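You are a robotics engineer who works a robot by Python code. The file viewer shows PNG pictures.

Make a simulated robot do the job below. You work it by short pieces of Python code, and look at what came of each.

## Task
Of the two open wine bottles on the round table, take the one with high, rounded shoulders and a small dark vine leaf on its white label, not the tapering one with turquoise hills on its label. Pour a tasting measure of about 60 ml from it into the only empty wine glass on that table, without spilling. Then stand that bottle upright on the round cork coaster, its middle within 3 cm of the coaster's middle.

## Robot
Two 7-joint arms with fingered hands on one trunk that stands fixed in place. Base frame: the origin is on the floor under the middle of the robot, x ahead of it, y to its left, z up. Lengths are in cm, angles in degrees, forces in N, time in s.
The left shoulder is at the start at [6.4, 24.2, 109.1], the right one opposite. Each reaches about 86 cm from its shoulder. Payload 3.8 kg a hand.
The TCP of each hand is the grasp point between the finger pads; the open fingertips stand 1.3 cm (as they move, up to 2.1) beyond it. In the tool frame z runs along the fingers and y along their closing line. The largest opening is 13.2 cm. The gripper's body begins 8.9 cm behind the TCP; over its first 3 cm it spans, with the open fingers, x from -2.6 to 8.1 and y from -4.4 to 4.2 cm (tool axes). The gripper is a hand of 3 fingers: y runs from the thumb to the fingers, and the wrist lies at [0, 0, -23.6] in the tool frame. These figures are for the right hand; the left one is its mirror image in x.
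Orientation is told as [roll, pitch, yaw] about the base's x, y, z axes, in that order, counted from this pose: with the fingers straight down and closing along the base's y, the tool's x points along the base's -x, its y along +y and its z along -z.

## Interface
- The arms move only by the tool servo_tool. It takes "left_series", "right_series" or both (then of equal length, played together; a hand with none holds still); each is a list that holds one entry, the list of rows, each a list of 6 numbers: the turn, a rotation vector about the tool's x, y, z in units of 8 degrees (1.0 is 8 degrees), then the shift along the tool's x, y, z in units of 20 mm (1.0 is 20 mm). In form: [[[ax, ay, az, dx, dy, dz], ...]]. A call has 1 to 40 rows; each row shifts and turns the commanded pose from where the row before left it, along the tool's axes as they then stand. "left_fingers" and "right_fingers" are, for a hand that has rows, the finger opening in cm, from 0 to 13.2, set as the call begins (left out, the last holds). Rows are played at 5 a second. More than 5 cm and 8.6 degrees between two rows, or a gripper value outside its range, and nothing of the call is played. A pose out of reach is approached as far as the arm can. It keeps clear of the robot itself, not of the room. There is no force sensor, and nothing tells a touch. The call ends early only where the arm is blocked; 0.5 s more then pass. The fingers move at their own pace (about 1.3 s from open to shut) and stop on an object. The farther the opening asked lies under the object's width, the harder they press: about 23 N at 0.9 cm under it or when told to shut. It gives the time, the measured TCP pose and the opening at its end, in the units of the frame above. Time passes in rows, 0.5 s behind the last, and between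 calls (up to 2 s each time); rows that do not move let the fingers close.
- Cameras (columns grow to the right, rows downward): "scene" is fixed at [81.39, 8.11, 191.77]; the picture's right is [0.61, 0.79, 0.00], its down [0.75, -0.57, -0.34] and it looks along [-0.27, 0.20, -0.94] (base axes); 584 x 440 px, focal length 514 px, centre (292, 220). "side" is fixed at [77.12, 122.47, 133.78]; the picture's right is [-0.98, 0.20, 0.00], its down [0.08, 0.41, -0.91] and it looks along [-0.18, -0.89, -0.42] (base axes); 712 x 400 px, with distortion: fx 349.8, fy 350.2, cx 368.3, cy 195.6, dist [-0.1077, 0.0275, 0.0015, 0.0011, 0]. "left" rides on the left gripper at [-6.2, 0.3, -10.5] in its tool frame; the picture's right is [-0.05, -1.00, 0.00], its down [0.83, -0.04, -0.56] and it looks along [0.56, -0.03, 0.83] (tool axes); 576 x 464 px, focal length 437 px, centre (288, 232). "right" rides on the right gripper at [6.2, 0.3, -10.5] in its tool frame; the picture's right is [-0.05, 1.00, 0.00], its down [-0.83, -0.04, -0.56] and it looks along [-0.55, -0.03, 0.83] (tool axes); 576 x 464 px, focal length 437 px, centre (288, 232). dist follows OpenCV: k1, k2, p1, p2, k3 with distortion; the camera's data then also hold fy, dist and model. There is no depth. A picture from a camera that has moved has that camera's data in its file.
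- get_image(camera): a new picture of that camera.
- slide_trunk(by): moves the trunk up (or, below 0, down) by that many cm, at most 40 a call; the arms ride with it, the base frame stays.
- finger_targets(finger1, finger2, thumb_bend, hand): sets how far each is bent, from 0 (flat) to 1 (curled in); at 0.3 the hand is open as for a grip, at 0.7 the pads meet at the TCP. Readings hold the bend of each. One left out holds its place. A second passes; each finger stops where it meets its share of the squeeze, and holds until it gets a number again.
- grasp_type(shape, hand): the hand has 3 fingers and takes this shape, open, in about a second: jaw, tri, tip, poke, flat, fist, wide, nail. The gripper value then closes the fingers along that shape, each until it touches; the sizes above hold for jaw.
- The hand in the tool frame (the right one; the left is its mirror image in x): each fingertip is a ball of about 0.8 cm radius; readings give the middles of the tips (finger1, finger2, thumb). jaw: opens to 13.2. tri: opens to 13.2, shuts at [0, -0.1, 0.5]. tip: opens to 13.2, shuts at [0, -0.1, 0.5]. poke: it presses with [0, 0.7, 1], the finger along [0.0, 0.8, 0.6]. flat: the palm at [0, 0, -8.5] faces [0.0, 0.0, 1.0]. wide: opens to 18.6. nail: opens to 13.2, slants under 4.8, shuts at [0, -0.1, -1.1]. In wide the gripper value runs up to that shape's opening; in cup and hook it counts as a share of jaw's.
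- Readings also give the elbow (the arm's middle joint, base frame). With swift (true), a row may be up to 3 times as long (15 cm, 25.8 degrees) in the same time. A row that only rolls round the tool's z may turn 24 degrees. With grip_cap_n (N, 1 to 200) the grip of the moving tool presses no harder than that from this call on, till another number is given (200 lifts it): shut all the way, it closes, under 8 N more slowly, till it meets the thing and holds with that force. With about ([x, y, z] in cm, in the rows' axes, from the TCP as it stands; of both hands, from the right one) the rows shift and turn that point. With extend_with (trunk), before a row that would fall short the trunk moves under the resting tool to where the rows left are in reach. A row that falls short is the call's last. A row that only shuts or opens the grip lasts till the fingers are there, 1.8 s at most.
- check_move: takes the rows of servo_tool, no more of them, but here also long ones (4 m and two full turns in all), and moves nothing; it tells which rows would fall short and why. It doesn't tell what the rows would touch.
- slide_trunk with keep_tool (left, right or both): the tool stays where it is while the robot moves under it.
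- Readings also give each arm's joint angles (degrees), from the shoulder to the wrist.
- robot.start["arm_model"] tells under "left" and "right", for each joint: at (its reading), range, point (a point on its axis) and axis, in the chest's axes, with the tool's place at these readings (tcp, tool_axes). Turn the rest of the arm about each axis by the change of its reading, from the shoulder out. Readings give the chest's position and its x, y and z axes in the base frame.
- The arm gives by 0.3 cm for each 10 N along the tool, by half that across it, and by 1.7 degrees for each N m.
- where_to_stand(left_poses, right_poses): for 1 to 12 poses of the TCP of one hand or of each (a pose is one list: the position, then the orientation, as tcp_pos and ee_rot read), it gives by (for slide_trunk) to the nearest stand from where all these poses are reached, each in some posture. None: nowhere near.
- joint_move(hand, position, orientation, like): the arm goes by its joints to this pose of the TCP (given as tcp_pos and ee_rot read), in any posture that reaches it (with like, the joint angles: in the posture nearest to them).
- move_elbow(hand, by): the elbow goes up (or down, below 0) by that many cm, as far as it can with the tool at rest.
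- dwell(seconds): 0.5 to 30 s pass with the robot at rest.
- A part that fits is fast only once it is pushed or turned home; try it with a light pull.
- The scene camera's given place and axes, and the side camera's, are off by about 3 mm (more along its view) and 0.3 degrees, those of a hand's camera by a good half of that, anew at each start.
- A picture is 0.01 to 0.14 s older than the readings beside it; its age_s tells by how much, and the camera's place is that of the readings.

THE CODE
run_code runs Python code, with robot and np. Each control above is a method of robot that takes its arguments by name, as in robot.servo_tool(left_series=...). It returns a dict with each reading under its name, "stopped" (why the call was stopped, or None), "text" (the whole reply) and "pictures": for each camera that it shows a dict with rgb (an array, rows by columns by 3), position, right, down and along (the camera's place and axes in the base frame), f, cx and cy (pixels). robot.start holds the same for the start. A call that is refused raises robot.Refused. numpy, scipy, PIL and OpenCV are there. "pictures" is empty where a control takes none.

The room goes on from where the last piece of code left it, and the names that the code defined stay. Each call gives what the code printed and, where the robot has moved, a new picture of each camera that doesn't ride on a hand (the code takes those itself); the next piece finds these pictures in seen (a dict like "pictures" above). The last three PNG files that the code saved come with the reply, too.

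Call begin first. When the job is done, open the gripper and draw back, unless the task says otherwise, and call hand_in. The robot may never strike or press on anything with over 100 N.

Request:
begin()

```text
The code runs in /workdir/runs/start0.
clock: 0.0
left_tcp_pos: [30.78, 31.4, 121.72]
left_ee_rot: [-0.1, -0.1, 0.1]
left_gripper_width: 13.17
left_shape: jaw
left_bend: [0.3, 0.3, 0.3]
left_fingertips: [[-1.2, 7.41, 0.5], [1.12, 7.34, 0.48], [0.06, -7.47, 0.43]]
left_joint angles: [35.7, 133.6, 28.4, 100.7, -36.5, 111.9, -50.8]
left_elbow: [8.78, 46.91, 131.94]
right_tcp_pos: [30.17, 4.09, 118.46]
right_ee_rot: [0.0, 0.0, -0.1]
right_gripper_width: 13.22
right_shape: jaw
right_bend: [0.3, 0.3, 0.3]
right_fingertips: [[1.16, 7.4, 0.58], [-1.13, 7.43, 0.52], [0.02, -7.48, 0.42]]
right_joint angles: [139.5, 32.2, -48.5, 94.4, 123.0, -115.2, 17.8]
right_elbow: [35.66, -21.55, 127.82]
trunk travel left (down, up): [-40.0, 8.2]
chest position: [3.3, 0.1, 110.09]
chest axes: [[0.9148, 0.0, -0.4039], [0.0, 1.0, 0.0], [0.4039, 0.0, 0.9148]]
at 0 s; pictures: scene, side
```

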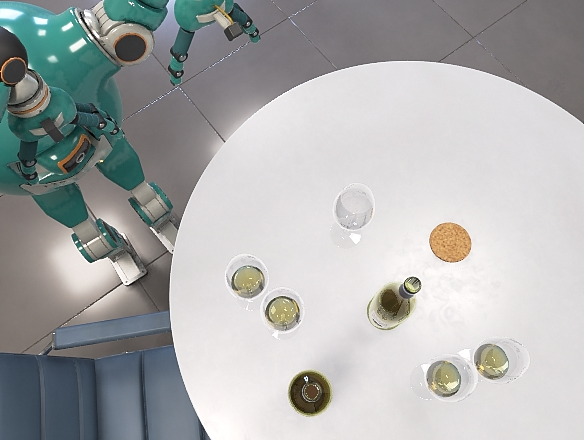

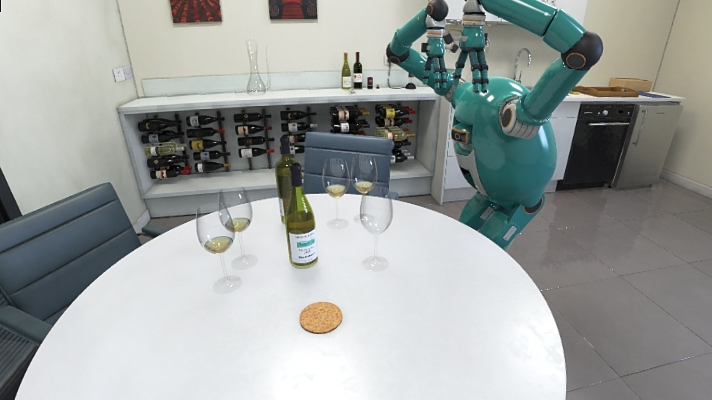

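```python
from PIL import Image
import cv2, json
print(robot.start.keys())
print(robot.start['arm_model'])
P=robot.start['pictures']
for k in P:
    print(k,{a:(b if a!='rgb' else b.shape) for a,b in P[k].items()})
def save(im,name,box=None,s=1):
    if isinstance(im,dict): im=im['rgb']
    if box: im=im[box[1]:box[3],box[0]:box[2]]
    im=cv2.resize(np.ascontiguousarray(im),None,fx=s,fy=s,interpolation=cv2.INTER_CUBIC)
    Image.fromarray(im).save(name)
save(P['scene'],'a.png',(200,160,560,440),3)
save(P['side'],'b.png',(180,120,420,350),5)
```

```text
dict_keys(['stopped', 'text', 'clock', 'left_tcp_pos', 'left_ee_rot', 'left_gripper_width', 'left_shape', 'left_bend', 'left_fingertips', 'left_joint angles', 'left_elbow', 'right_tcp_pos', 'right_ee_rot', 'right_gripper_width', 'right_shape', 'right_bend', 'right_fingertips', 'right_joint angles', 'right_elbow', 'trunk travel left (down, up)', 'chest position', 'chest axes', 'pictures', 'arm_model'])
{'left': {'at': [35.66, 133.64, 28.44, 100.68, -36.54, 111.87, -50.77], 'range': [[-66.0, 170.0], [-23.0, 147.0], [-147.0, 147.0], [2.0, 144.0], [-164.0, 164.0], [-115.0, 115.0], [-172.0, 172.0]], 'point': [[2.0, 17.39, 0.0], [3.19, 24.18, 0.37], [0.68, 31.42, 6.27], [-3.81, 46.95, 22.29], [0.51, 43.29, 30.49], [10.75, 31.4, 43.28], [12.98, 31.4, 38.25]], 'axis': [[0.0, -0.9553, -0.2955], [0.8125, -0.1723, 0.5569], [0.2597, -0.7483, -0.6104], [0.8459, 0.4812, -0.2301], [-0.5059, 0.5873, -0.6318], [0.579, 0.7741, 0.2559], [-0.4049, 0.0005, 0.9144]], 'slides': [False, False, False, False, False, False, False], 'tcp': [20.32, 31.39, 21.67], 'tool_axes': [[-0.9144, 0.0008, -0.4049], [0.001, 1.0, -0.0001], [0.4049, -0.0005, -0.9144]]}, 'right': {'at': [139.49, 32.22, -48.51, 94.43, 122.98, -115.17, 17.79], 'range': [[-66.0, 170.0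], [-23.0, 147.0], [-147.0, 147.0], [2.0, 144.0], [-164.0, 164.0], [-115.0, 115.0], [-172.0, 172.0]], 'point': [[2.0, -17.39, 0.0], [3.33, -23.23, 3.43], [9.39, -23.53, 10.96], [22.44, -21.67, 29.52], [20.16, -13.36, 34.53], [11.56, 4.08, 40.14], [13.78, 4.08, 35.11]], 'axis': [[0.0, -0.9553, 0.2955], [0.7602, -0.192, -0.6206], [0.6274, -0.0308, 0.7781], [-0.6811, -0.506, 0.5292], [-0.4248, 0.8618, 0.2773], [0.871, 0.3055, 0.3846], [0.4039, 0.0, -0.9148]], 'slides': [False, False, False, False, False, False, False], 'tcp': [21.11, 4.08, 18.52], 'tool_axes': [[-0.9148, 0.0, -0.4039], [0.0, 1.0, 0.0], [0.4039, 0.0, -0.9148]]}}
scene {'position': array([ 81.39,   8.11, 191.77]), 'right': array([0.6072, 0.7946, 0.    ]), 'down': array([ 0.7485, -0.5719, -0.3357]), 'along': array([-0.2667,  0.2038, -0.942 ]), 'f': 513.7, 'cx': 292.0, 'cy': 220.0, 'age_s': 0.033, 'rgb': (440, 584, 3)}
right {'position': array([ 24.05,   4.38, 129.11]), 'right': array([5.270e-02, 9.986e-01, 9.000e-04]), 'down': array([ 0.8302, -0.0444,  0.5557]), 'along': array([ 0.5549, -0.0285, -0.8314]), 'f': 436.8, 'cx': 288.0, 'cy': 232.0, 'age_s': 0.03, 'rgb': (464, 576, 3)}
left {'position': array([ 36.81,  31.61, 132.34]), 'right': array([ 0.0505, -0.9987,  0.0012]), 'down': array([-0.8311, -0.0414,  0.5545]), 'along': array([-0.5538, -0.029 , -0.8322]), 'f': 436.8, 'cx': 288.0, 'cy': 232.0, 'age_s': 0.029, 'rgb': (464, 576, 3)}
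side {'position': array([ 77.12, 122.47, 133.78]), 'right': array([-0.9801,  0.1984,  0.    ]), 'down': array([ 0.0839,  0.4145, -0.9062]), 'along': array([-0.1797, -0.8881, -0.423 ]), 'f': 349.8, 'cx': 368.3, 'cy': 195.6, 'fy': 350.2, 'dist': array([-0.1077,  0.0275,  0.0015,  0.0011,  0.    ]), 'model': 'radial', 'age_s': 0.035, 'rgb': (400, 712, 3)}
at 0 s; pictures: a.png, b.png
```

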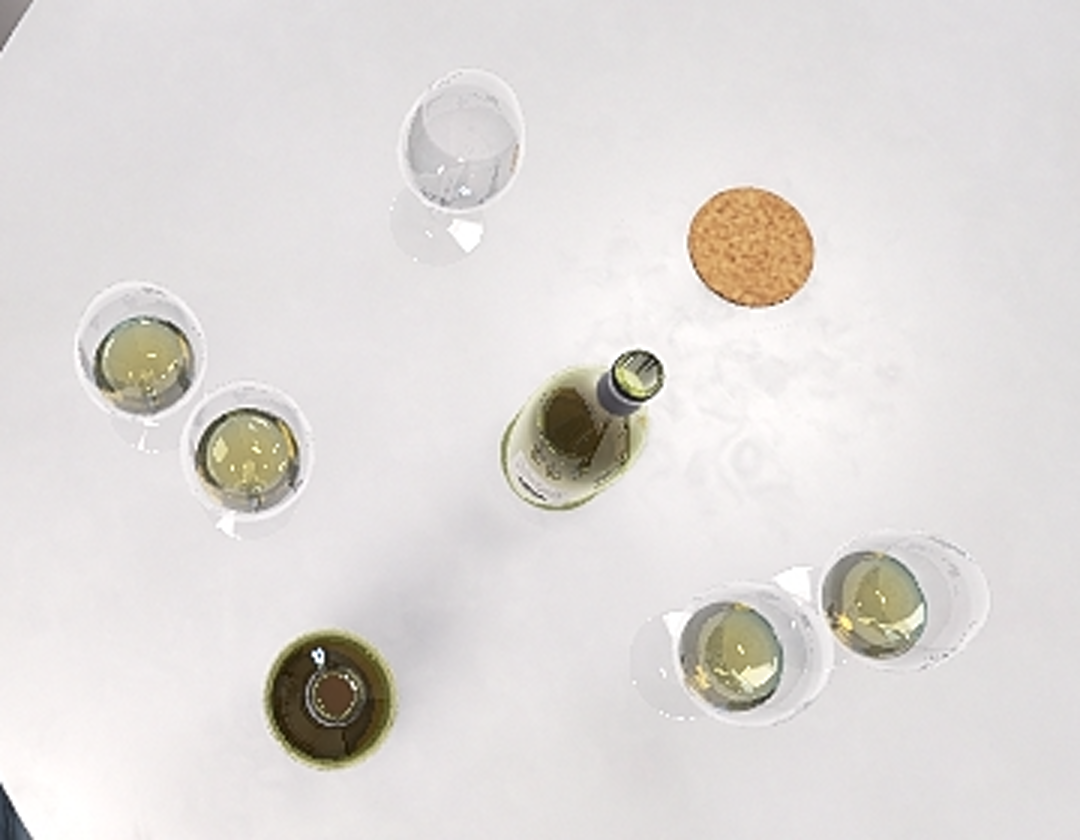

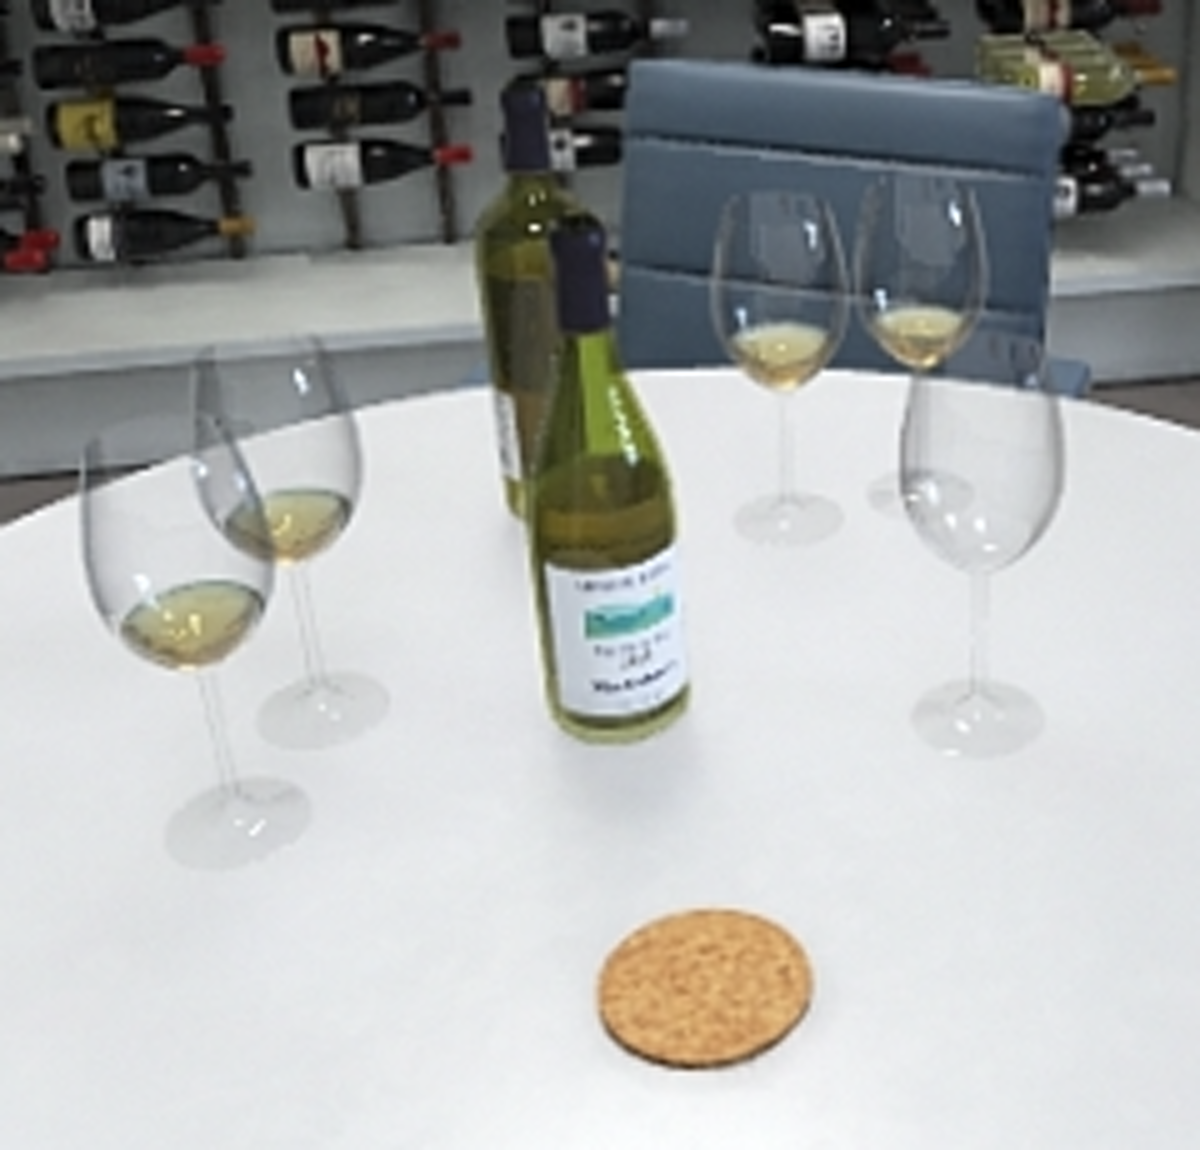

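```python
from scipy.spatial.transform import Rotation as Rot
def ray(c,u,v):
    if 'dist' in c:
        K=np.array([[c['f'],0,c['cx']],[0,c['fy'],c['cy']],[0,0,1]])
        x,y=cv2.undistortPoints(np.array([[[u,v]]],float),K,np.array(c['dist']))[0,0]
    else: x,y=(u-c['cx'])/c['f'],(v-c['cy'])/c['f']
    d=np.array(c['along'])+x*np.array(c['right'])+y*np.array(c['down'])
    return np.array(c['position'],float),d/np.linalg.norm(d)
def proj(c,p):
    p=np.atleast_2d(p)-c['position']
    q=np.stack([p@c['right'],p@c['down'],p@c['along']],1)
    if 'dist' in c:
        K=np.array([[c['f'],0,c['cx']],[0,c['fy'],c['cy']],[0,0,1]])
        return cv2.projectPoints(q,np.zeros(3),np.zeros(3),K,np.array(c['dist']))[0][:,0]
    return q[:,:2]/q[:,2:]*c['f']+[c['cx'],c['cy']]
def tri(*rs):
    A=np.zeros((3,3));b=np.zeros(3)
    for o,d in rs:
        M=np.eye(3)-np.outer(d,d);A+=M;b+=M@o
    p=np.linalg.solve(A,b)
    return p.round(2),[round(float(np.linalg.norm(np.cross(p-o,d))),2) for o,d in rs]
def onz(r,z):
    o,d=r;return (o+d*(z-o[2])/d[2]).round(2)
A=lambda x,y:ray(P['scene'],200+x/3,160+y/3)
B=lambda x,y:ray(P['side'],180+x/5,120+y/5)
print('coaster',tri(A(751,246),B(705,985)))
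print('empty foot',tri(A(437,218),B(978,718)))
print('empty rim',tri(A(471,114),B(985,343)))
print('taper top',tri(A(638,374),B(577,222)))
print('target top',tri(A(335,695),B(522,88)))
print('g1 foot',tri(A(682,665),B(322,709)))
print('g1 liq',tri(A(732,655),B(288,512)))
print('g2 liq',tri(A(873,603),B(192,614)))
print('g3 liq',tri(A(247,452),B(781,342)))
print('g4 liq',tri(A(143,358),B(920,323)))
save(P['left'],'a.png',None,1.5);save(P['right'],'b.png',None,1.5)
```

```text
coaster (array([75.7 , 60.36, 73.97]), [0.16, 0.16])
empty foot (array([58.57, 41.97, 73.72]), [0.13, 0.13])
empty rim (array([58.6 , 41.71, 97.07]), [0.13, 0.13])
taper top (array([ 78.73,  36.68, 103.46]), [0.02, 0.02])
target top (array([ 81.95,  11.7 , 103.9 ]), [0.0, 0.0])
g1 foot (array([96.01, 34.34, 73.98]), [0.13, 0.13])
g1 liq (array([95.86, 34.41, 87.13]), [0.09, 0.09])
g2 liq (array([99.23, 44.09, 87.  ]), [0.22, 0.22])
g3 liq (array([66.39, 17.27, 87.32]), [0.23, 0.23])
g4 liq (array([56.76, 15.47, 87.1 ]), [0.2, 0.2])
at 0 s; pictures: a.png, b.png
```

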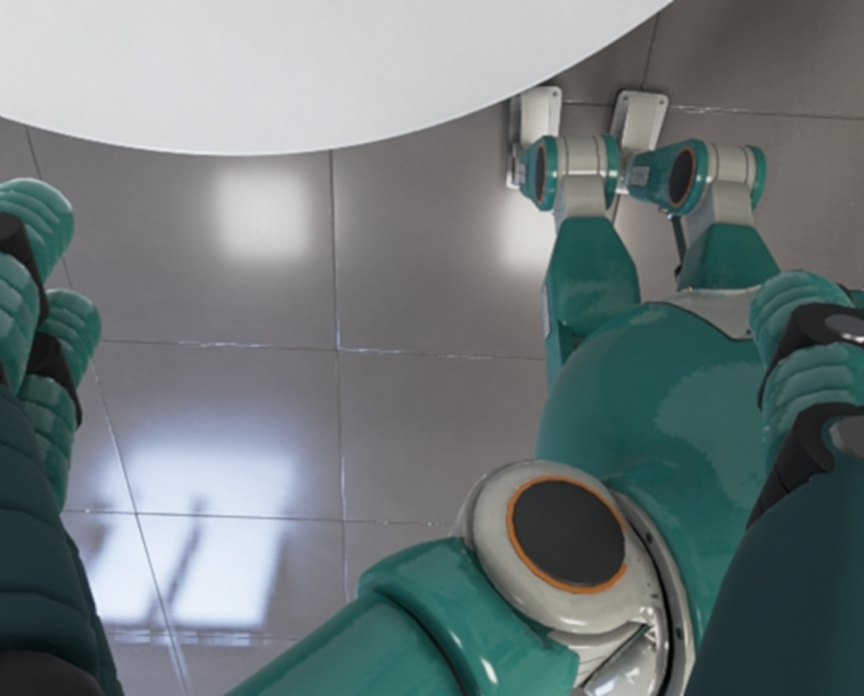

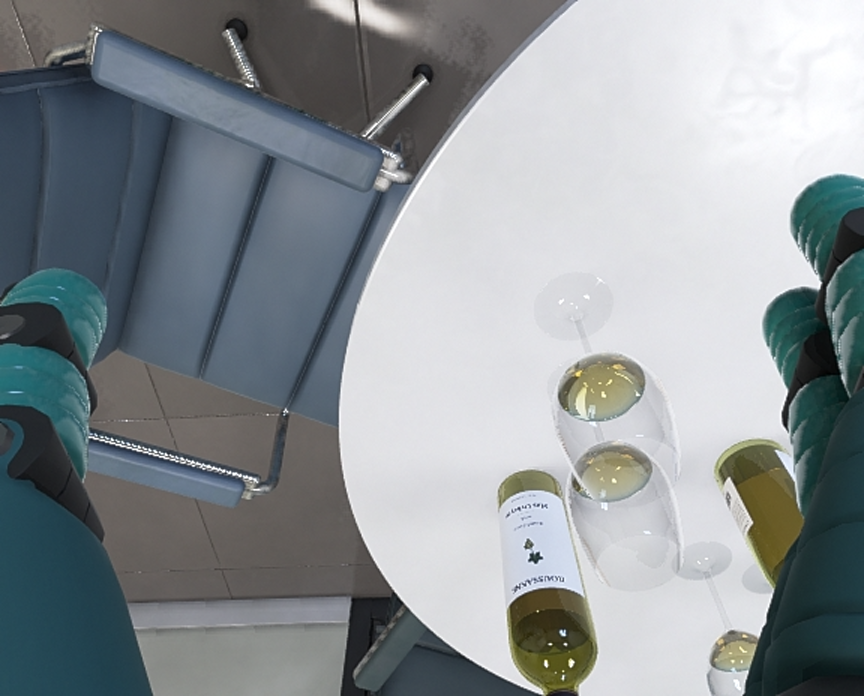

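```python
R0=np.diag([-1.,1,-1])
def e2R(e): return Rot.from_euler('xyz',e,degrees=True).as_matrix()@R0
def R2e(R): return Rot.from_matrix(R@R0).as_euler('xyz',degrees=True)
pts=np.array([onz(ray(P['scene'],u,v),73.6)[:2] for u,v in [(170,290),(200,178),(300,83),(400,61),(583,124),(208,439)]])
M=np.c_[2*pts,np.ones(len(pts))];s=np.linalg.lstsq(M,(pts**2).sum(1),rcond=None)[0]
print('table',s[:2],np.sqrt(s[2]+s[0]**2+s[1]**2))
for yaw in [-60,-50,15,25,35]:
  for pit in [-89,-75,-60]:
    r=robot.where_to_stand(left_poses=[[82,11.7,86.5,0,pit,yaw]])
    print('L',yaw,pit,r['text'][:150].replace('\n',' | '))
r=robot.where_to_stand(right_poses=[[82,11.7,86.5,0,-89,35]]);print(r['text'])
r=robot.where_to_stand(left_poses=[[75.7,60.4,87,0,-89,25]]);print(r['text'])
save(P['right'],'a.png',(300,290,420,464),5)
```

```text
table [78.2193728  50.26860264] 60.41944478075932
L -60 -89 by: -30.0
L -60 -75 by: None
L -60 -60 by: None
L -50 -89 by: -30.0
L -50 -75 by: -30.0
L -50 -60 by: None
L 15 -89 by: -30.0
L 15 -75 by: -30.0
L 15 -60 by: -20.0
L 25 -89 by: -30.0
L 25 -75 by: -30.0
L 25 -60 by: -20.0
L 35 -89 by: -30.0
L 35 -75 by: -20.0
L 35 -60 by: None
by: -30.0
by: -30.0
at 0 s; pictures: scene, side, a.png
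```

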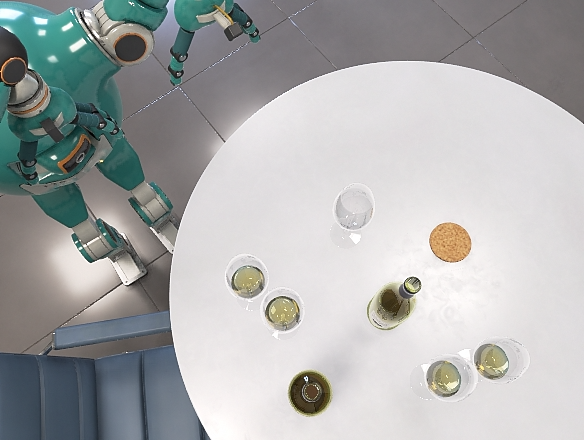

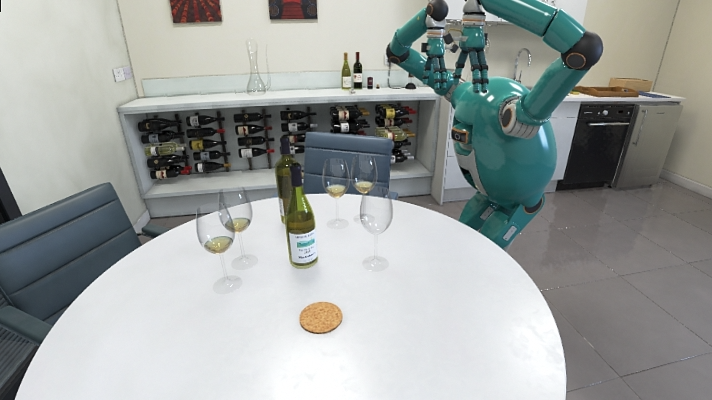

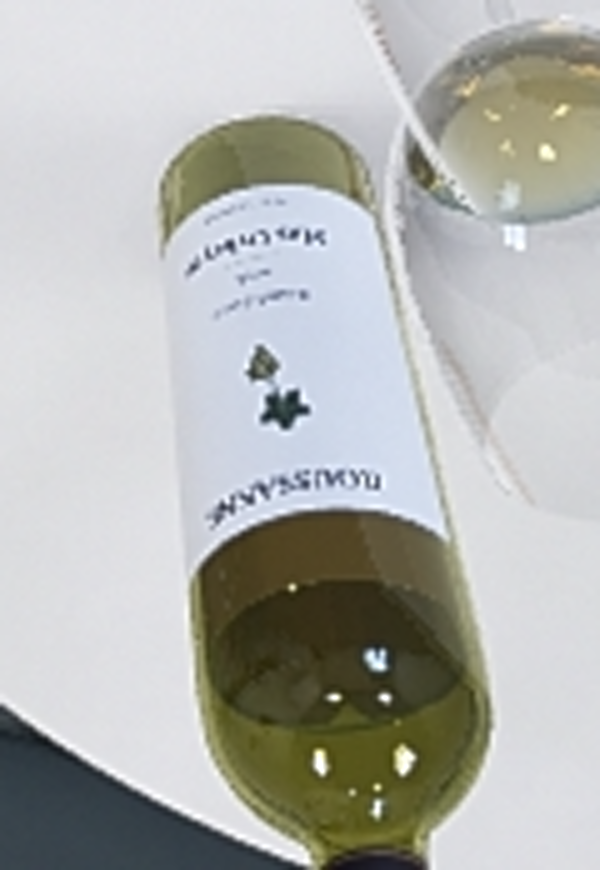

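```python
r=robot.slide_trunk(by=-10);print(r['text'])
```

```text
clock: 1.8
left_tcp_pos: [30.72, 31.44, 111.69]
left_ee_rot: [-0.1, -0.2, 0.0]
left_gripper_width: 13.17
left_shape: jaw
left_bend: [0.3, 0.3, 0.3]
left_fingertips: [[-1.2, 7.41, 0.5], [1.12, 7.34, 0.48], [0.06, -7.47, 0.43]]
left_joint angles: [52.1, 131.9, 25.5, 104.0, -35.8, 115.0, -45.9]
left_elbow: [10.71, 48.23, 120.43]
right_tcp_pos: [30.06, 3.97, 108.54]
right_ee_rot: [0.1, -0.1, -0.1]
right_gripper_width: 13.22
right_shape: jaw
right_bend: [0.3, 0.3, 0.3]
right_fingertips: [[1.16, 7.4, 0.58], [-1.13, 7.43, 0.52], [0.02, -7.48, 0.42]]
right_joint angles: [148.6, 32.8, -48.4, 97.2, 124.8, -115.1, 22.5]
right_elbow: [37.86, -20.97, 118.11]
trunk travel left (down, up): [-30.0, 18.2]
chest position: [5.44, -0.1, 100.35]
chest axes: [[0.8444, 0.0, -0.5357], [0.0, 1.0, 0.0], [0.5357, 0.0, 0.8444]]
at 2 s; pictures: scene, side
```

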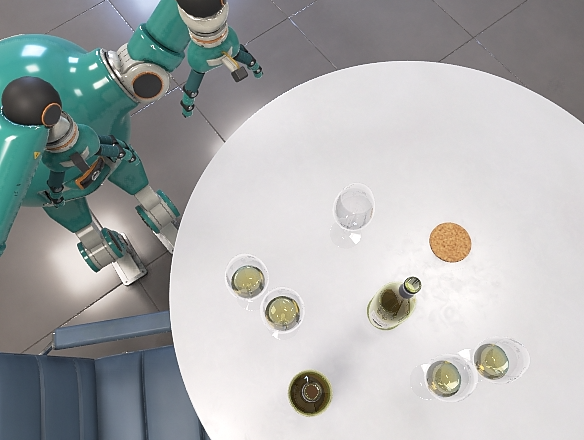

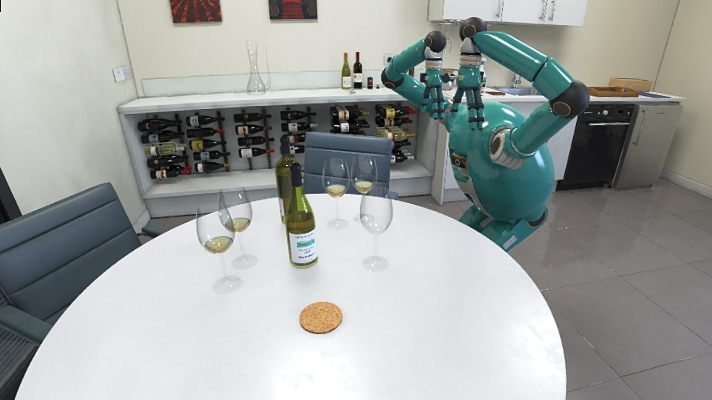

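```python
from scipy.optimize import least_squares
AM=robot.start['arm_model']
def chest(r): return np.array(r['chest position']),np.array(r['chest axes']).T
def fk(h,q,ch):
    m=AM[h];R=np.eye(3);t=np.zeros(3);pts=[]
    for i in range(7):
        p=np.array(m['point'][i]);a=np.array(m['axis'][i]);a=a/np.linalg.norm(a)
        pts.append(R@p+t)
        Ri=Rot.from_rotvec(a*np.radians(q[i]-m['at'][i])).as_matrix()
        t=R@(p-Ri@p)+t;R=R@Ri
    tcp=R@np.array(m['tcp'])+t;Rt=R@np.array(m['tool_axes']).T
    c,C=ch
    return C@tcp+c,C@Rt,np.array(pts)@C.T+c
for h in ['left','right']:
    p,R,pts=fk(h,r[h+'_joint angles'],chest(r));print(p.round(2),R2e(R).round(1),pts.round(1))
def ik(h,p,R,ch,q0,w=0.003):
    rg=np.array(AM[h]['range']);q0=np.clip(q0,rg[:,0]+2,rg[:,1]-2)
    def f(q):
        a,b,_=fk(h,q,ch)
        return np.r_[a-p,Rot.from_matrix(b@R.T).as_rotvec()*30,(q-q0)*w]
    s=least_squares(f,q0,bounds=(rg[:,0]+1,rg[:,1]-1))
    return s.x,np.linalg.norm(s.fun[:6])
def side(h,yaw,down=0,roll=0):
    "tool z at heading yaw, sloping down; camera on top; roll about z"
    y,d=np.radians([yaw,down]);z=np.array([np.cos(y)*np.cos(d),np.sin(y)*np.cos(d),-np.sin(d)])
    up=np.array([np.cos(y)*np.sin(d),np.sin(y)*np.sin(d),np.cos(d)])
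    x=up if h=='right' else -up
    return np.c_[x,np.cross(z,x),z]@Rot.from_euler('z',roll,degrees=True).as_matrix()
def chg(by):
    a=np.radians(23.8-0.9*by-0.004*by*by)
    return np.array([3.3-0.24*by-0.0027*by*by,0,110.1+by]),Rot.from_euler('y',a).as_matrix()
rng=np.random.default_rng(0)
def many(h,p,R,ch,n=12):
    rg=np.array(AM[h]['range'])
    for k in range(n):
        q,e=ik(h,p,R,ch,rng.uniform(rg[:,0],rg[:,1]),w=1e-4)
        if e<0.2: print(q.round(),fk(h,q,ch)[2][3].round())
R=side('right',30);p=np.array([82,11.7,87])+R[:,2]*3.5
many('right',p,R,chg(-20))
print()
R=side('left',0);many('left',np.array([40,62,115]),R,chg(0))
```

```text
[ 30.62  31.29 111.72] [-0.  -0.3 -0.1] [[  7.1  17.3  99.3]
 [  8.9  24.   99.1]
 [  8.9  31.6 105. ]
 [ 10.8  48.1 120.5]
 [ 17.4  44.1 126.7]
 [ 30.5  31.3 135.4]
 [ 30.5  31.3 129.9]]
[ 30.05   3.92 108.58] [ 0.  -0.1  0.1] [[  7.1 -17.5  99.3]
 [ 10.  -23.3 101.8]
 [ 18.5 -23.4 106.2]
 [ 37.9 -21.2 118.1]
 [ 37.1 -13.  123.6]
 [ 30.    3.9 132.2]
 [ 30.    3.9 126.7]]
[ 137.   27. -104.   51.  -13.  -25. -142.] [ 44. -19.  93.]
[111.  16. -33.  51.   4. -21. 129.] [ 42. -17.  81.]

[  10.   50.   77.  112.  -93.   63. -108.] [ 3. 51. 91.]
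[169.  62. 106. 111. 116. 104. 131.] [ 22.  41. 135.]
[169.  62. 106. 111. 116. 104. 131.] [ 22.  41. 135.]
[-28.  59.  74. 111. 113. -29.  63.] [ -9.  53. 103.]
[-29.  59.  74. 111. 115. -27.  62.] [-10.  53. 103.]
[  38.   46.   83.  112. -108.   91. -114.] [16. 47. 89.]
[ 155.   59.  106.  111.  -56. -114.  -43.] [ 27.  40. 132.]
[ 24.  48.  80. 112.  80. -77.  70.] [ 9. 49. 89.]
[  55.   44.   87.  112.   62. -107.   60.] [24. 45. 91.]
at 2 s; pictures: none, as the robot has not moved
```

```python
def sweep(h,p,R,ch,seeds):
    for q0 in seeds:
        q,e=ik(h,np.array(p,float),R,ch,np.array(q0,float),w=2e-3)
        print('  ',q.round(),'err',round(e,2),'elbow',fk(h,q,ch)[2][3].round())
for yaw in [35,42,48]:
  for by in [-15,-20,-25]:
    R=side('right',yaw);p=np.array([82,11.7,87])+R[:,2]*4
    print('R',yaw,by);sweep('right',p,R,chg(by),[[125,25,-70,50,0,-25,170],[125,25,-70,50,160,25,0]])
for S,yaw in [((43,30),-45),((43,30),-20),((42,40),-20),((48,28),-30)]:
  for by in [0,-10]:
    R=side('left',yaw);p=np.array([*S,86.5])+R[:,2]*4
    print('L',S,yaw,by);sweep('left',p,R,chg(by),[[-20,40,60,112,-93,40,-108],[-20,40,60,111,113,-29,63]])
for by in [-10,-20]:
  for yaw in [15,30,45]:
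    R=side('left',yaw);p=np.array([75.7,60.4,87])+R[:,2]*4
    print('coaster',by,yaw);sweep('left',p,R,chg(by),[[80,40,60,60,-93,40,-108],[80,40,60,60,113,-29,63]])
```

```text
R 35 -15
   [112.  18. -54.  39. -15.  -7. 168.] err 0.0 elbow [ 42. -17.  88.]
   [113.  19. -59.  39. 155.   8.   4.] err 0.0 elbow [ 42. -18.  88.]
R 35 -20
   [122.  25. -66.  47.  -3. -13. 171.] err 0.0 elbow [ 44. -20.  87.]
   [128.  27. -83.  47. 163.  14.  21.] err 0.0 elbow [ 44. -20.  89.]
R 35 -25
   [133.  30. -74.  51.   9. -16. 169.] err 0.0 elbow [ 45. -21.  86.]
   [ 147.   29. -110.   51.  163.   17.   49.] err 0.01 elbow [ 44. -19.  92.]
R 42 -15
   [114.  19. -58.  34.  -3.   4. 162.] err 0.0 elbow [ 42. -17.  89.]
   [113.  18. -55.  34. 161.  -5.  -5.] err 0.0 elbow [ 42. -17.  88.]
R 42 -20
   [124.  26. -70.  43.   1.  -2. 171.] err 0.0 elbow [ 44. -20.  87.]
   [124.  26. -71.  43. 163.   2.  10.] err 0.0 elbow [ 44. -20.  88.]
R 42 -25
   [135.  30. -80.  47.  12.  -4. 171.] err 0.0 elbow [ 45. -21.  87.]
   [137.  31. -85.  47. 163.   4.  25.] err 0.0 elbow [ 45. -21.  88.]
R 48 -15
   [117.  17. -65.  24.   1.  17. 164.] err 0.0 elbow [ 42. -16.  90.]
   [116.  16. -54.  24. 163. -17.  -8.] err 0.0 elbow [ 42. -16.  89.]
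R 48 -20
   [125.  25. -73.  37.   4.   9. 171.] err 0.0 elbow [ 44. -19.  88.]
   [123.  25. -66.  37. 163. -10.   6.] err 0.0 elbow [ 44. -19.  87.]
R 48 -25
   [137.  30. -85.  42.  16.   7. 171.] err 0.0 elbow [ 45. -20.  87.]
   [134.  29. -76.  42. 163.  -7.  17.] err 0.0 elbow [ 45. -20.  86.]
L (43, 30) -45 0
   [   9.   20.   27.  115.  -76.   59. -158.] err 0.0 elbow [ 1. 37. 80.]
   [  6.  28.  22. 115. 110. -51.  19.] err 0.0 elbow [-0. 40. 81.]
L (43, 30) -45 -10
   [  13.   34.   33.  130.  -75.   50. -138.] err 0.0 elbow [ 2. 43. 73.]
   [  8.  42.  30. 130. 112. -41.  37.] err 0.0 elbow [ 1. 47. 76.]
L (43, 30) -20 0
   [  -1.   20.   15.  128. -104.   25. -138.] err 0.0 elbow [-5. 36. 81.]
   [ -1.  21.  14. 128.  76. -24.  42.] err 0.0 elbow [-5. 36. 81.]
L (43, 30) -20 -10
   [ -18.   89.   14.  143.  -59.  -40. -142.] err 0.02 elbow [ 6. 57. 99.]
   [ -6.  62.  16. 143. -24. -17. 171.] err 0.35 elbow [-0. 53. 86.]
L (42, 40) -20 0
   [   2.   17.   35.  119.  -83.   43. -154.] err 0.0 elbow [-3. 36. 80.]
   [ -2.  24.  29. 118. 104. -35.  23.] err 0.0 elbow [-5. 39. 82.]
L (42, 40) -20 -10
   [   1.   33.   41.  133.  -87.   33. -128.] err 0.0 elbow [-4. 44. 76.]
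   [ -5.  41.  38. 132.  99. -22.  49.] err 0.0 elbow [-6. 47. 80.]
L (48, 28) -30 0
   [  11.   21.   16.  119.  -95.   36. -146.] err 0.0 elbow [ 2. 36. 79.]
   [  9.  28.  12. 119.  88. -28.  35.] err 0.0 elbow [ 2. 40. 81.]
L (48, 28) -30 -10
   [  18.   34.   22.  134. -111.   36. -112.] err 0.0 elbow [ 5. 43. 72.]
   [ 18.  34.  22. 134.  69. -36.  68.] err 0.0 elbow [ 5. 43. 72.]
coaster -10 15
   [  71.   40.   37.   53. -128.   23. -136.] err 0.0 elbow [32. 40. 82.]
   [ 71.  41.  36.  53.  52. -22.  45.] err 0.0 elbow [32. 40. 82.]
coaster -10 30
   [  84.   25.   63.   58. -163.   20. -138.] err 0.0 elbow [37. 31. 83.]
   [ 86.  24.  66.  58.  19. -20.  38.] err 0.0 elbow [37. 30. 83.]
coaster -10 45
   [  99.   19.   87.   53. -163.    3. -167.] err 0.0 elbow [40. 26. 88.]
   [ 76.  35.  26.  52. 126.  29. -32.] err 0.0 elbow [34. 36. 82.]
coaster -20 15
   [  82.   46.   39.   65. -146.   37. -117.] err 0.0 elbow [34. 40. 74.]
   [ 82.  46.  38.  65.  35. -36.  64.] err 0.0 elbow [34. 41. 74.]
coaster -20 30
   [ 113.   24.   89.   67. -163.   34. -171.] err 2.39 elbow [43. 26. 81.]
   [ 95.  30.  57.  69.   1. -34.  61.] err 0.0 elbow [39. 31. 75.]
coaster -20 45
   [ 113.   21.   87.   63. -163.   11. -171.] err 3.35 elbow [43. 24. 81.]
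   [ 83.  49.  13.  65. 152.  45. -43.] err 0.0 elbow [35. 41. 75.]
at 2 s; pictures: none, as the robot has not moved
```

```python
last=r
OBS={'empty':(58.6,41.8,4.4,97.2),'g3':(66.4,17.3,4.4,97.2),'g4':(56.8,15.5,4.4,97.2),'g1':(95.9,34.4,4.4,97.2),'g2':(99.2,44.1,4.4,97.2),'taper':(78.7,36.7,4.1,103.6)}
def pose(h,r=None):
    r=r or last
    return np.array(r[h+'_tcp_pos']),e2R(r[h+'_ee_rot'])
def jsim(h,q0,q1,ch,n=9):
    for t in np.linspace(0,1,n):
        p,R,pts=fk(h,np.array(q0)*(1-t)+np.array(q1)*t,ch)
        print('  tcp',p.round(),'wrist',pts[5].round(),'elbow',pts[3].round())
ch=chest(last)
qL,e=ik('left',np.array([36,66,116.]),side('left',10),ch,[0,70,60,110,100,-40,50]);print(qL.round(),e)
jsim('left',last['left_joint angles'],qL,ch)
for seed in [[125,25,-70,90,90,-40,80],[125,25,-70,90,-90,40,-90],[125,25,-70,90,0,-40,140]]:
    qR,e=ik('right',np.array([56,-12,110.]),side('right',42),ch,seed);print(qR.round(),e)
    jsim('right',last['right_joint angles'],qR,ch,5)
```

```text
[-13.  62.  99. 107.  93. -53.  85.] 0.0019404779513118298
  tcp [ 31.  31. 112.] wrist [ 30.  31. 135.] elbow [ 11.  48. 120.]
  tcp [ 32.  21. 113.] wrist [ 32.  34. 133.] elbow [ 13.  50. 117.]
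  tcp [ 31.  15. 122.] wrist [ 33.  37. 131.] elbow [ 15.  53. 113.]
  tcp [ 33.  18. 133.] wrist [ 33.  41. 128.] elbow [ 15.  54. 108.]
  tcp [ 37.  29. 140.] wrist [ 32.  46. 125.] elbow [ 14.  56. 104.]
  tcp [ 41.  43. 141.] wrist [ 30.  51. 122.] elbow [ 11.  56. 100.]
  tcp [ 43.  55. 135.] wrist [ 25.  56. 120.] elbow [ 7. 56. 96.]
  tcp [ 42.  64. 126.] wrist [ 20.  60. 117.] elbow [ 2. 56. 94.]
  tcp [ 36.  66. 116.] wrist [ 13.  62. 116.] elbow [-4. 54. 92.]
[ 71.  54.   5. 131.  58. -60. 112.] 0.0032410395041476405
  tcp [ 30.   4. 109.] wrist [ 30.   4. 132.] elbow [ 38. -21. 118.]
  tcp [ 36.   7. 107.] wrist [ 36.  -4. 128.] elbow [ 41. -27. 109.]
  tcp [ 44.   6. 107.] wrist [ 40. -13. 122.] elbow [ 41. -32. 100.]
  tcp [ 52.  -1. 109.] wrist [ 41. -21. 115.] elbow [ 38. -39.  92.]
  tcp [ 56. -12. 110.] wrist [ 38. -28. 110.] elbow [ 31. -44.  86.]
[  71.   57.    4.  131. -122.   57.  -66.] 0.003227477612245866
  tcp [ 30.   4. 109.] wrist [ 30.   4. 132.] elbow [ 38. -21. 118.]
  tcp [ 49.  15. 121.] wrist [ 37.  -4. 128.] elbow [ 41. -27. 109.]
  tcp [ 50.   1. 139.] wrist [ 41. -13. 122.] elbow [ 41. -33. 100.]
  tcp [ 41.  -2. 130.] wrist [ 41. -21. 115.] elbow [ 37. -39.  92.]
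  tcp [ 56. -12. 110.] wrist [ 38. -28. 110.] elbow [ 31. -45.  87.]
[104.  99. -53. 133.  27. -21. 171.] 0.004616357727097395
  tcp [ 30.   4. 109.] wrist [ 30.   4. 132.] elbow [ 38. -21. 118.]
  tcp [ 44.   5. 108.] wrist [ 37.  -5. 128.] elbow [ 39. -31. 114.]
  tcp [ 56.  -0. 110.] wrist [ 41. -14. 122.] elbow [ 36. -41. 109.]
  tcp [ 60.  -8. 112.] wrist [ 41. -22. 115.] elbow [ 30. -48. 107.]
  tcp [ 56. -12. 110.] wrist [ 38. -28. 110.] elbow [ 22. -53. 107.]
at 2 s; pictures: none, as the robot has not moved
```

```python
print('armrest back',tri(ray(P['scene'],55,338),ray(P['right'],97/1.5,55/1.5)))
print('armrest front',onz(ray(P['right'],385/1.5,170/1.5),65))
for z in [80,85,90,95]:
    print(z,onz(ray(P['side'],305,133),z),onz(ray(P['side'],392,140),z))
print('level',[ (z,proj(P['right'],[81.95,11.7,z]).round(1)) for z in [73.6,88,89,90,91,92]])
```

```text
armrest back (array([ 33.7 , -28.9 ,  61.31]), [0.66, 0.66])
armrest front [45.3  -1.37 65.  ]
80 [ 73.81 -84.47  80.  ] [ 26.99 -59.13  80.  ]
85 [ 74.12 -65.23  85.  ] [ 31.65 -42.25  85.  ]
90 [ 74.43 -45.99  90.  ] [ 36.31 -25.36  90.  ]
95 [ 74.73 -26.75  95.  ] [40.97 -8.48 95.  ]
level [(73.6, array([[345.7, 326.5]])), (88, array([[356.2, 396.5]])), (89, array([[357.1, 402.4]])), (90, array([[358. , 408.3]])), (91, array([[358.9, 414.4]])), (92, array([[359.9, 420.7]]))]
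at 2 s; pictures: none, as the robot has not moved
```

```python
def plane_ray(c,a,b,rr):
    o,d1=ray(c,*a);_,d2=ray(c,*b);n=np.cross(d1,d2);o2,d=rr
    return (o2+d*((o-o2)@n)/(d@n)).round(1)
print(plane_ray(P['scene'],(50,355),(0,352),ray(P['side'],392,140)))
print(plane_ray(P['right'],(60,44),(0,50),ray(P['side'],392,140)))
save(P['scene'],'a.png',(0,280,220,440),4)
save(P['side'],'b.png',(280,110,440,220),5)
```

```text
[ 32.5 -39.2  85.9]
[ 31.9 -41.3  85.3]
at 2 s; pictures: a.png, b.png
```

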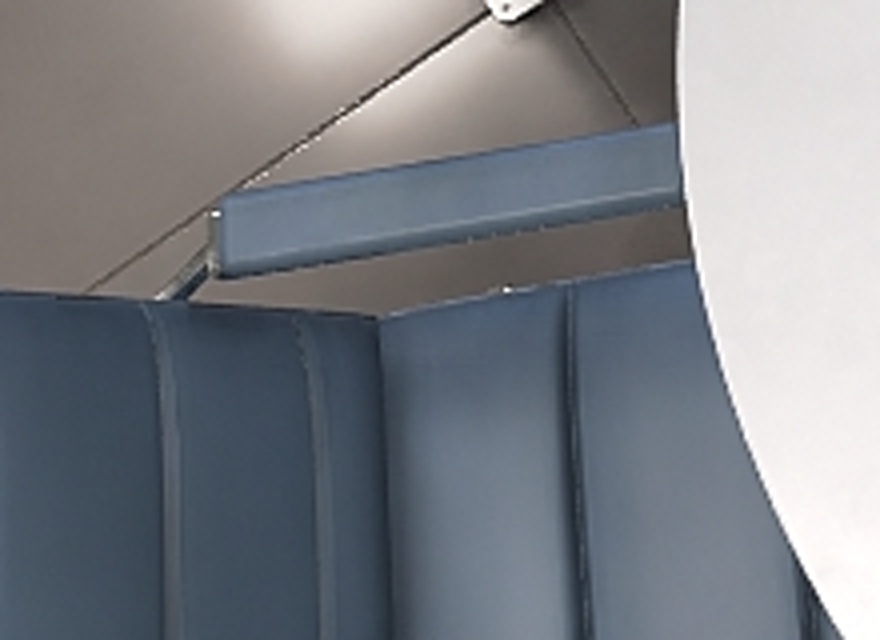

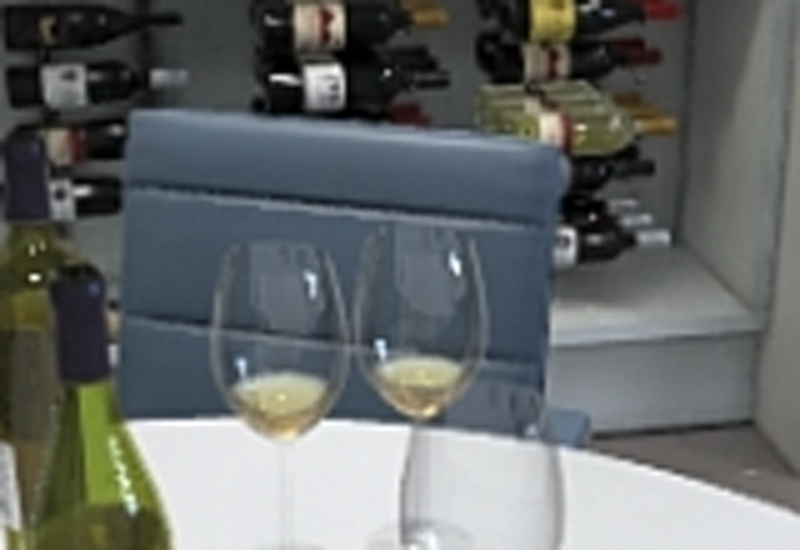

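```python
def spheres(h,q,ch,w=13.2,bottle=None):
    p,R,pts=fk(h,q,ch);S=[]
    for t in np.linspace(0.3,1,5): S.append((pts[1]*(1-t)+pts[3]*t,6,'upper'))
    for t in np.linspace(0,1,8): S.append((pts[3]*(1-t)+pts[5]*t,6-1.5*t,'fore'))
    return S+hand_spheres(h,p,R,w)
def hand_spheres(h,p,R,w=13.2):
    sx=1 if h=='right' else -1;S=[]
    for z in [-20,-16,-12,-9.5]: S.append((p+R@[0,0,z],4.5,'hand'))
    S.append((p+R@[sx*6.2,0,-11],3,'cam'))
    for sy in [-1,1]:
        for z,y in [(0.5,w/2+0.8),(-3,max(w/2+0.4,5)),(-6,max(w/2-0.5,5))]:
            S.append((p+R@[0,sy*y,z],1.4,'finger'))
    return S
def dist_obs(c):
    o={}
    for k,(x,y,rr,top) in OBS.items():
        a=np.hypot(c[0]-x,c[1]-y)-rr;b=c[2]-top
        o[k]=np.hypot(max(a,0),max(b,0)) if max(a,b)>0 else max(a,b)
    a=np.hypot(c[0]-78.2,c[1]-50.3)-60.4;b=c[2]-73.7
    o['table']=np.hypot(max(a,0),max(b,0))
    A_,B_=np.array([32,-40.]),np.array([74,-63.]);t=np.clip((c[:2]-A_)@(B_-A_)/((B_-A_)@(B_-A_)),0,1)
    a=np.linalg.norm(c[:2]-A_-t*(B_-A_))-3;b=c[2]-86.5
    o['chair']=np.hypot(max(a,0),max(b,0))
    return o
def clear(S,n=3):
    best={}
    for c,rr,nm in S:
        for k,d in dist_obs(c).items():
            if k not in best or d-rr<best[k][0]: best[k]=(d-rr,nm)
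    return [(k,round(float(v[0]),1),v[1]) for k,v in sorted(best.items(),key=lambda kv:kv[1][0])[:n]]
def jsim(h,q0,q1,ch,n=9):
    for t in np.linspace(0,1,n):
        q=np.array(q0)*(1-t)+np.array(q1)*t
        p,R,pts=fk(h,q,ch)
        print('  tcp',p.round(),'elbow',pts[3].round(),clear(spheres(h,q,ch)))
for seed in [[125,45,-50,90,60,-30,140],[125,25,-50,90,60,-40,110],[100,25,-10,90,60,-40,110]]:
    qR,e=ik('right',np.array([67,-1,110.]),side('right',42,10),ch,seed);print(qR.round(),e)
    jsim('right',last['right_joint angles'],qR,ch,5)
c=robot.check_move(right_series=[[[0,0,0,0,0,-0.5]]]);print(c['text'],c.keys())
```

```text
[116.  66. -55. 105.  55. -37. 134.] 0.0006729549565700591
  tcp [ 30.   4. 109.] elbow [ 38. -21. 118.] [('chair', 21.7, 'upper'), ('g4', 23.8, 'finger'), ('g3', 32.8, 'finger')]
  tcp [ 40.   8. 107.] elbow [ 40. -27. 115.] [('g4', 13.1, 'finger'), ('chair', 19.4, 'upper'), ('g3', 19.9, 'finger')]
  tcp [ 52.   9. 108.] elbow [ 40. -32. 111.] [('g4', 9.8, 'finger'), ('g3', 14.1, 'finger'), ('chair', 16.6, 'upper')]
  tcp [ 61.   5. 109.] elbow [ 39. -37. 108.] [('g4', 8.4, 'finger'), ('g3', 11.8, 'finger'), ('chair', 13.5, 'upper')]
  tcp [ 67.  -1. 110.] elbow [ 37. -42. 105.] [('chair', 11.3, 'upper'), ('g4', 13.4, 'finger'), ('g3', 14.0, 'finger')]
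[105.  58. -38. 105.  55. -47. 124.] 0.0014209264199443526
  tcp [ 30.   4. 109.] elbow [ 38. -21. 118.] [('chair', 21.7, 'upper'), ('g4', 23.8, 'finger'), ('g3', 32.8, 'finger')]
  tcp [ 39.   8. 107.] elbow [ 40. -26. 113.] [('g4', 13.8, 'finger'), ('chair', 18.9, 'upper'), ('g3', 21.0, 'finger')]
  tcp [ 50.   9. 108.] elbow [ 41. -31. 108.] [('g4', 11.1, 'finger'), ('g3', 14.2, 'finger'), ('chair', 15.1, 'upper')]
  tcp [ 60.   6. 109.] elbow [ 40. -35. 103.] [('g4', 8.3, 'finger'), ('chair', 11.0, 'upper'), ('g3', 12.5, 'finger')]
  tcp [ 67.  -1. 110.] elbow [ 38. -40. 100.] [('chair', 7.0, 'upper'), ('g4', 13.4, 'finger'), ('g3', 14.0, 'finger')]
[ 96.  42. -17. 104.  50. -63. 110.] 0.0009031674435221647
  tcp [ 30.   4. 109.] elbow [ 38. -21. 118.] [('chair', 21.7, 'upper'), ('g4', 23.8, 'finger'), ('g3', 32.8, 'finger')]
  tcp [ 38.   9. 108.] elbow [ 41. -24. 112.] [('g4', 15.3, 'finger'), ('chair', 18.7, 'upper'), ('g3', 22.8, 'finger')]
  tcp [ 47.  11. 108.] elbow [ 42. -27. 105.] [('g4', 12.9, 'finger'), ('chair', 14.3, 'upper'), ('g3', 15.6, 'finger')]
  tcp [ 58.   7. 110.] elbow [ 42. -31.  98.] [('chair', 8.8, 'upper'), ('g4', 8.8, 'finger'), ('g3', 14.0, 'finger')]
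  tcp [ 67.  -1. 110.] elbow [ 40. -34.  92.] [('chair', 2.1, 'upper'), ('g4', 13.4, 'finger'), ('g3', 14.0, 'finger')]
every row is in reach
right fingertips at the last pose, as now bent (base frame): [[28.9, 11.5, 109.0], [31.3, 11.5, 109.0], [30.1, -3.4, 109.1]] dict_keys(['stopped', 'text', 'every row is in reach', 'right fingertips at the last pose, as now bent (base frame)', 'pictures'])
at 2 s; pictures: scene, side
```

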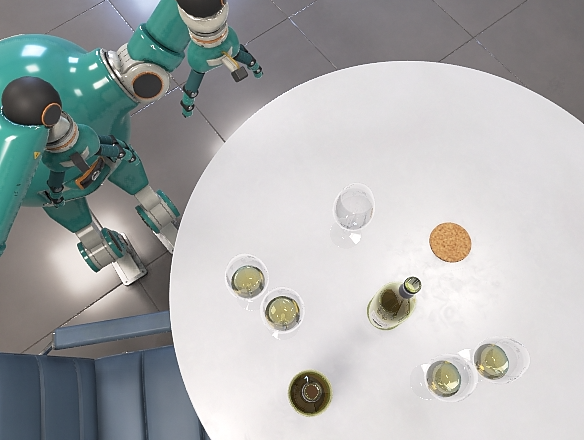

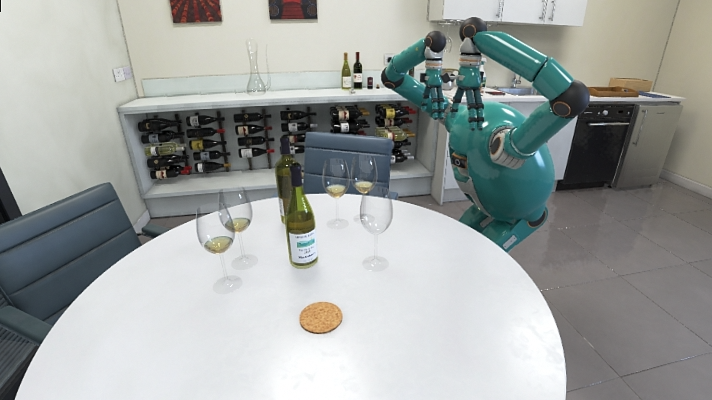

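```python
def rep(r,h=None):
    global last
    last=r
    if r.get('stopped'): print('STOPPED',r['stopped'])
    for hh in ([h] if h else ['left','right']):
        p,R=pose(hh,r);z=R[:,2]
        print(hh,'t',r['clock'],'tcp',p,'head %.1f down %.1f'%(np.degrees(np.arctan2(z[1],z[0])),-np.degrees(np.arcsin(z[2]))),'xaxis',R[:,0].round(3),'w',r[hh+'_gripper_width'],'q',r[hh+'_joint angles'],'elbow',r[hh+'_elbow'],clear(spheres(hh,r[hh+'_joint angles'],chest(r),r[hh+'_gripper_width'])))
    return r
rep(robot.slide_trunk(by=10))
ch=chest(last)
qR,e=ik('right',np.array([65,-2,118.]),side('right',42,10),ch,[110,66,-55,105,55,-37,134]);print(qR.round(),e)
jsim('right',last['right_joint angles'],qR,ch,5)
rep(robot.joint_move(hand='right',position=[65,-2,118],orientation=list(R2e(side('right',42,10))),like=list(qR)))
print(last['text'])
```

```text
left t 3.6 tcp [ 30.74  31.53 121.55] head -153.5 down 89.8 xaxis [-1.     0.002  0.003] w 13.17 q [35.9, 133.7, 28.4, 100.3, -36.4, 112.3, -50.9] elbow [8.98, 46.89, 132.21] [('g4', 31.8, 'finger'), ('empty', 32.2, 'finger'), ('table', 38.1, 'upper')]
right t 3.6 tcp [ 30.29   4.13 118.53] head 0.0 down 90.0 xaxis [-1.     0.003  0.   ] w 13.22 q [139.9, 32.3, -48.5, 94.2, 123.1, -115.3, 17.8] elbow [35.82, -21.72, 128.08] [('g4', 29.2, 'finger'), ('chair', 30.3, 'upper'), ('g3', 36.9, 'finger')]
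[105.  66. -56. 107.  53. -35. 136.] 0.0002977026014716968
  tcp [ 30.   4. 118.] elbow [ 36. -22. 128.] [('g4', 29.2, 'finger'), ('chair', 30.3, 'upper'), ('g3', 36.9, 'finger')]
  tcp [ 41.   8. 117.] elbow [ 38. -27. 124.] [('g4', 21.5, 'finger'), ('g3', 26.1, 'finger'), ('chair', 28.3, 'upper')]
  tcp [ 52.   7. 117.] elbow [ 38. -33. 120.] [('g4', 16.6, 'finger'), ('g3', 22.7, 'finger'), ('chair', 25.7, 'upper')]
  tcp [ 61.   3. 118.] elbow [ 36. -38. 117.] [('g4', 16.9, 'finger'), ('g3', 19.2, 'finger'), ('chair', 23.0, 'upper')]
  tcp [ 65.  -2. 118.] elbow [ 34. -43. 114.] [('g4', 20.7, 'finger'), ('chair', 21.0, 'upper'), ('g3', 21.8, 'finger')]
left t 6.7 tcp [ 30.76  31.34 121.61] head -135.1 down 89.9 xaxis [-1.     0.002  0.002] w 13.17 q [34.8, 133.3, 28.5, 101.2, -36.8, 111.3, -50.7] elbow [8.93, 46.92, 132.08] [('g4', 31.8, 'finger'), ('empty', 32.2, 'finger'), ('g3', 38.5, 'finger')]
right t 6.7 tcp [ 65.01  -1.9  117.96] head 41.8 down 10.1 xaxis [0.133 0.114 0.985] w 13.23 q [107.4, 67.0, -61.1, 106.8, 51.3, -31.5, 140.1] elbow [33.35, -42.79, 115.92] [('g4', 20.7, 'finger'), ('g3', 21.7, 'finger'), ('chair', 22.4, 'upper')]
clock: 6.7
left_tcp_pos: [30.76, 31.34, 121.61]
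left_ee_rot: [-0.1, 0.1, -0.1]
left_gripper_width: 13.17
left_shape: jaw
left_bend: [0.3, 0.3, 0.3]
left_fingertips: [[-1.2, 7.41, 0.5], [1.12, 7.34, 0.48], [0.06, -7.47, 0.43]]
left_joint angles: [34.8, 133.3, 28.5, 101.2, -36.8, 111.3, -50.7]
left_elbow: [8.93, 46.92, 132.08]
right_tcp_pos: [65.01, -1.9, 117.96]
right_ee_rot: [-1.1, 79.9, -139.3]
right_gripper_width: 13.23
right_shape: jaw
right_bend: [0.3, 0.3, 0.3]
right_fingertips: [[1.16, 7.4, 0.58], [-1.13, 7.43, 0.52], [0.02, -7.48, 0.42]]
right_joint angles: [107.4, 67.0, -61.1, 106.8, 51.3, -31.5, 140.1]
right_elbow: [33.35, -42.79, 115.92]
trunk travel left (down, up): [-40.0, 8.2]
chest position: [3.25, 0.02, 110.45]
chest axes: [[0.9177, 0.0, -0.3973], [0.0, 1.0, 0.0], [0.3973, 0.0, 0.9177]]
at 7 s; pictures: scene, side
```

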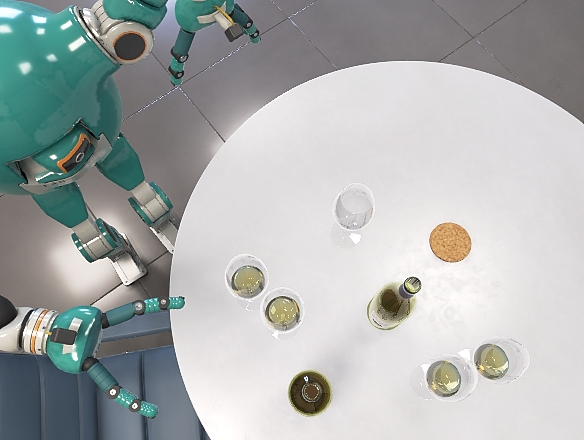

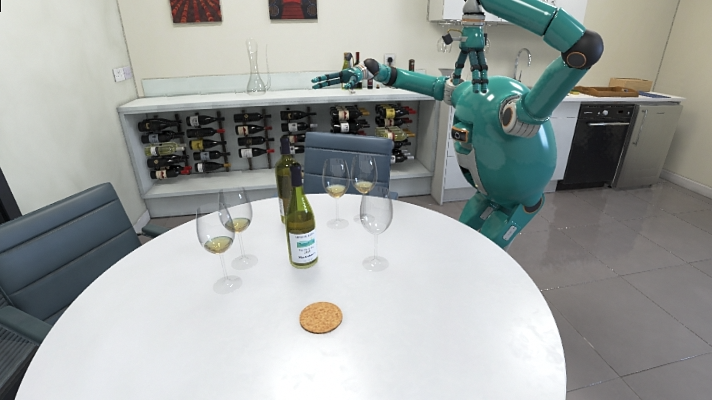

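```python
ch=chest(last)
qL,e=ik('left',np.array([36,66,122.]),side('left',0),ch,[-13,62,99,107,93,-53,85]);print(qL.round(),e)
rep(robot.joint_move(hand='left',position=[36,66,122],orientation=list(R2e(side('left',0))),like=list(qL)),'left')
ims=[]
def handview():
    c=robot.get_image(camera='scene')['pictures']['scene']
    im=cv2.resize(c['rgb'][270:440,0:220],None,fx=3,fy=3,interpolation=cv2.INTER_CUBIC)
    p,R=pose('right')
    for zc,col in [(0,(255,0,0)),(-4.7,(255,255,0))]:
        a=np.linspace(0,2*np.pi,50)
        uv=(proj(c,p+(R@np.array([0*a,3.75*np.cos(a),zc+3.75*np.sin(a)])).T)-[0,270])*3
        cv2.polylines(im,[uv.astype(np.int32)],True,col,1)
    return im
Z=[[[0]*6]*5]
for w in [11,7.5,4.5,2]:
    r=robot.servo_tool(right_series=Z,right_fingers=w);last=r
    print(w,r['right_gripper_width'],r['right_bend'],r['right_fingertips']);ims.append(handview())
Image.fromarray(np.vstack([np.hstack(ims[:2]),np.hstack(ims[2:])])).save('a.png')
r=robot.servo_tool(right_series=Z,right_fingers=13.2);last=r
cR=robot.get_image(camera='right')['pictures']['right'];save(cR,'b.png',None,2)
cL=robot.get_image(camera='left')['pictures']['left'];save(cL,'c.png',None,2)
```

```text
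[ -8.  61.  87. 101. 102. -59.  69.] 0.0010407119423941726
solution.py:74: UserWarning: Gimbal lock detected. Setting third angle to zero since it is not possible to uniquely determine all angles.
Traceback (most recent call last):
  File "code12", line 4, in <module>
    rep(robot.joint_move(hand='left',position=[36,66,122],orientation=list(R2e(side('left',0))),like=list(qL)),'left')
        ~~~~~~~~~~~~~~~~^^^^^^^^^^^^^^^^^^^^^^^^^^^^^^^^^^^^^^^^^^^^^^^^^^^^^^^^^^^^^^^^^^^^^^^^^^^^^^^^^^^^^^
Refused: it found no way there; nothing moved
at 7 s; pictures: scene, side
```

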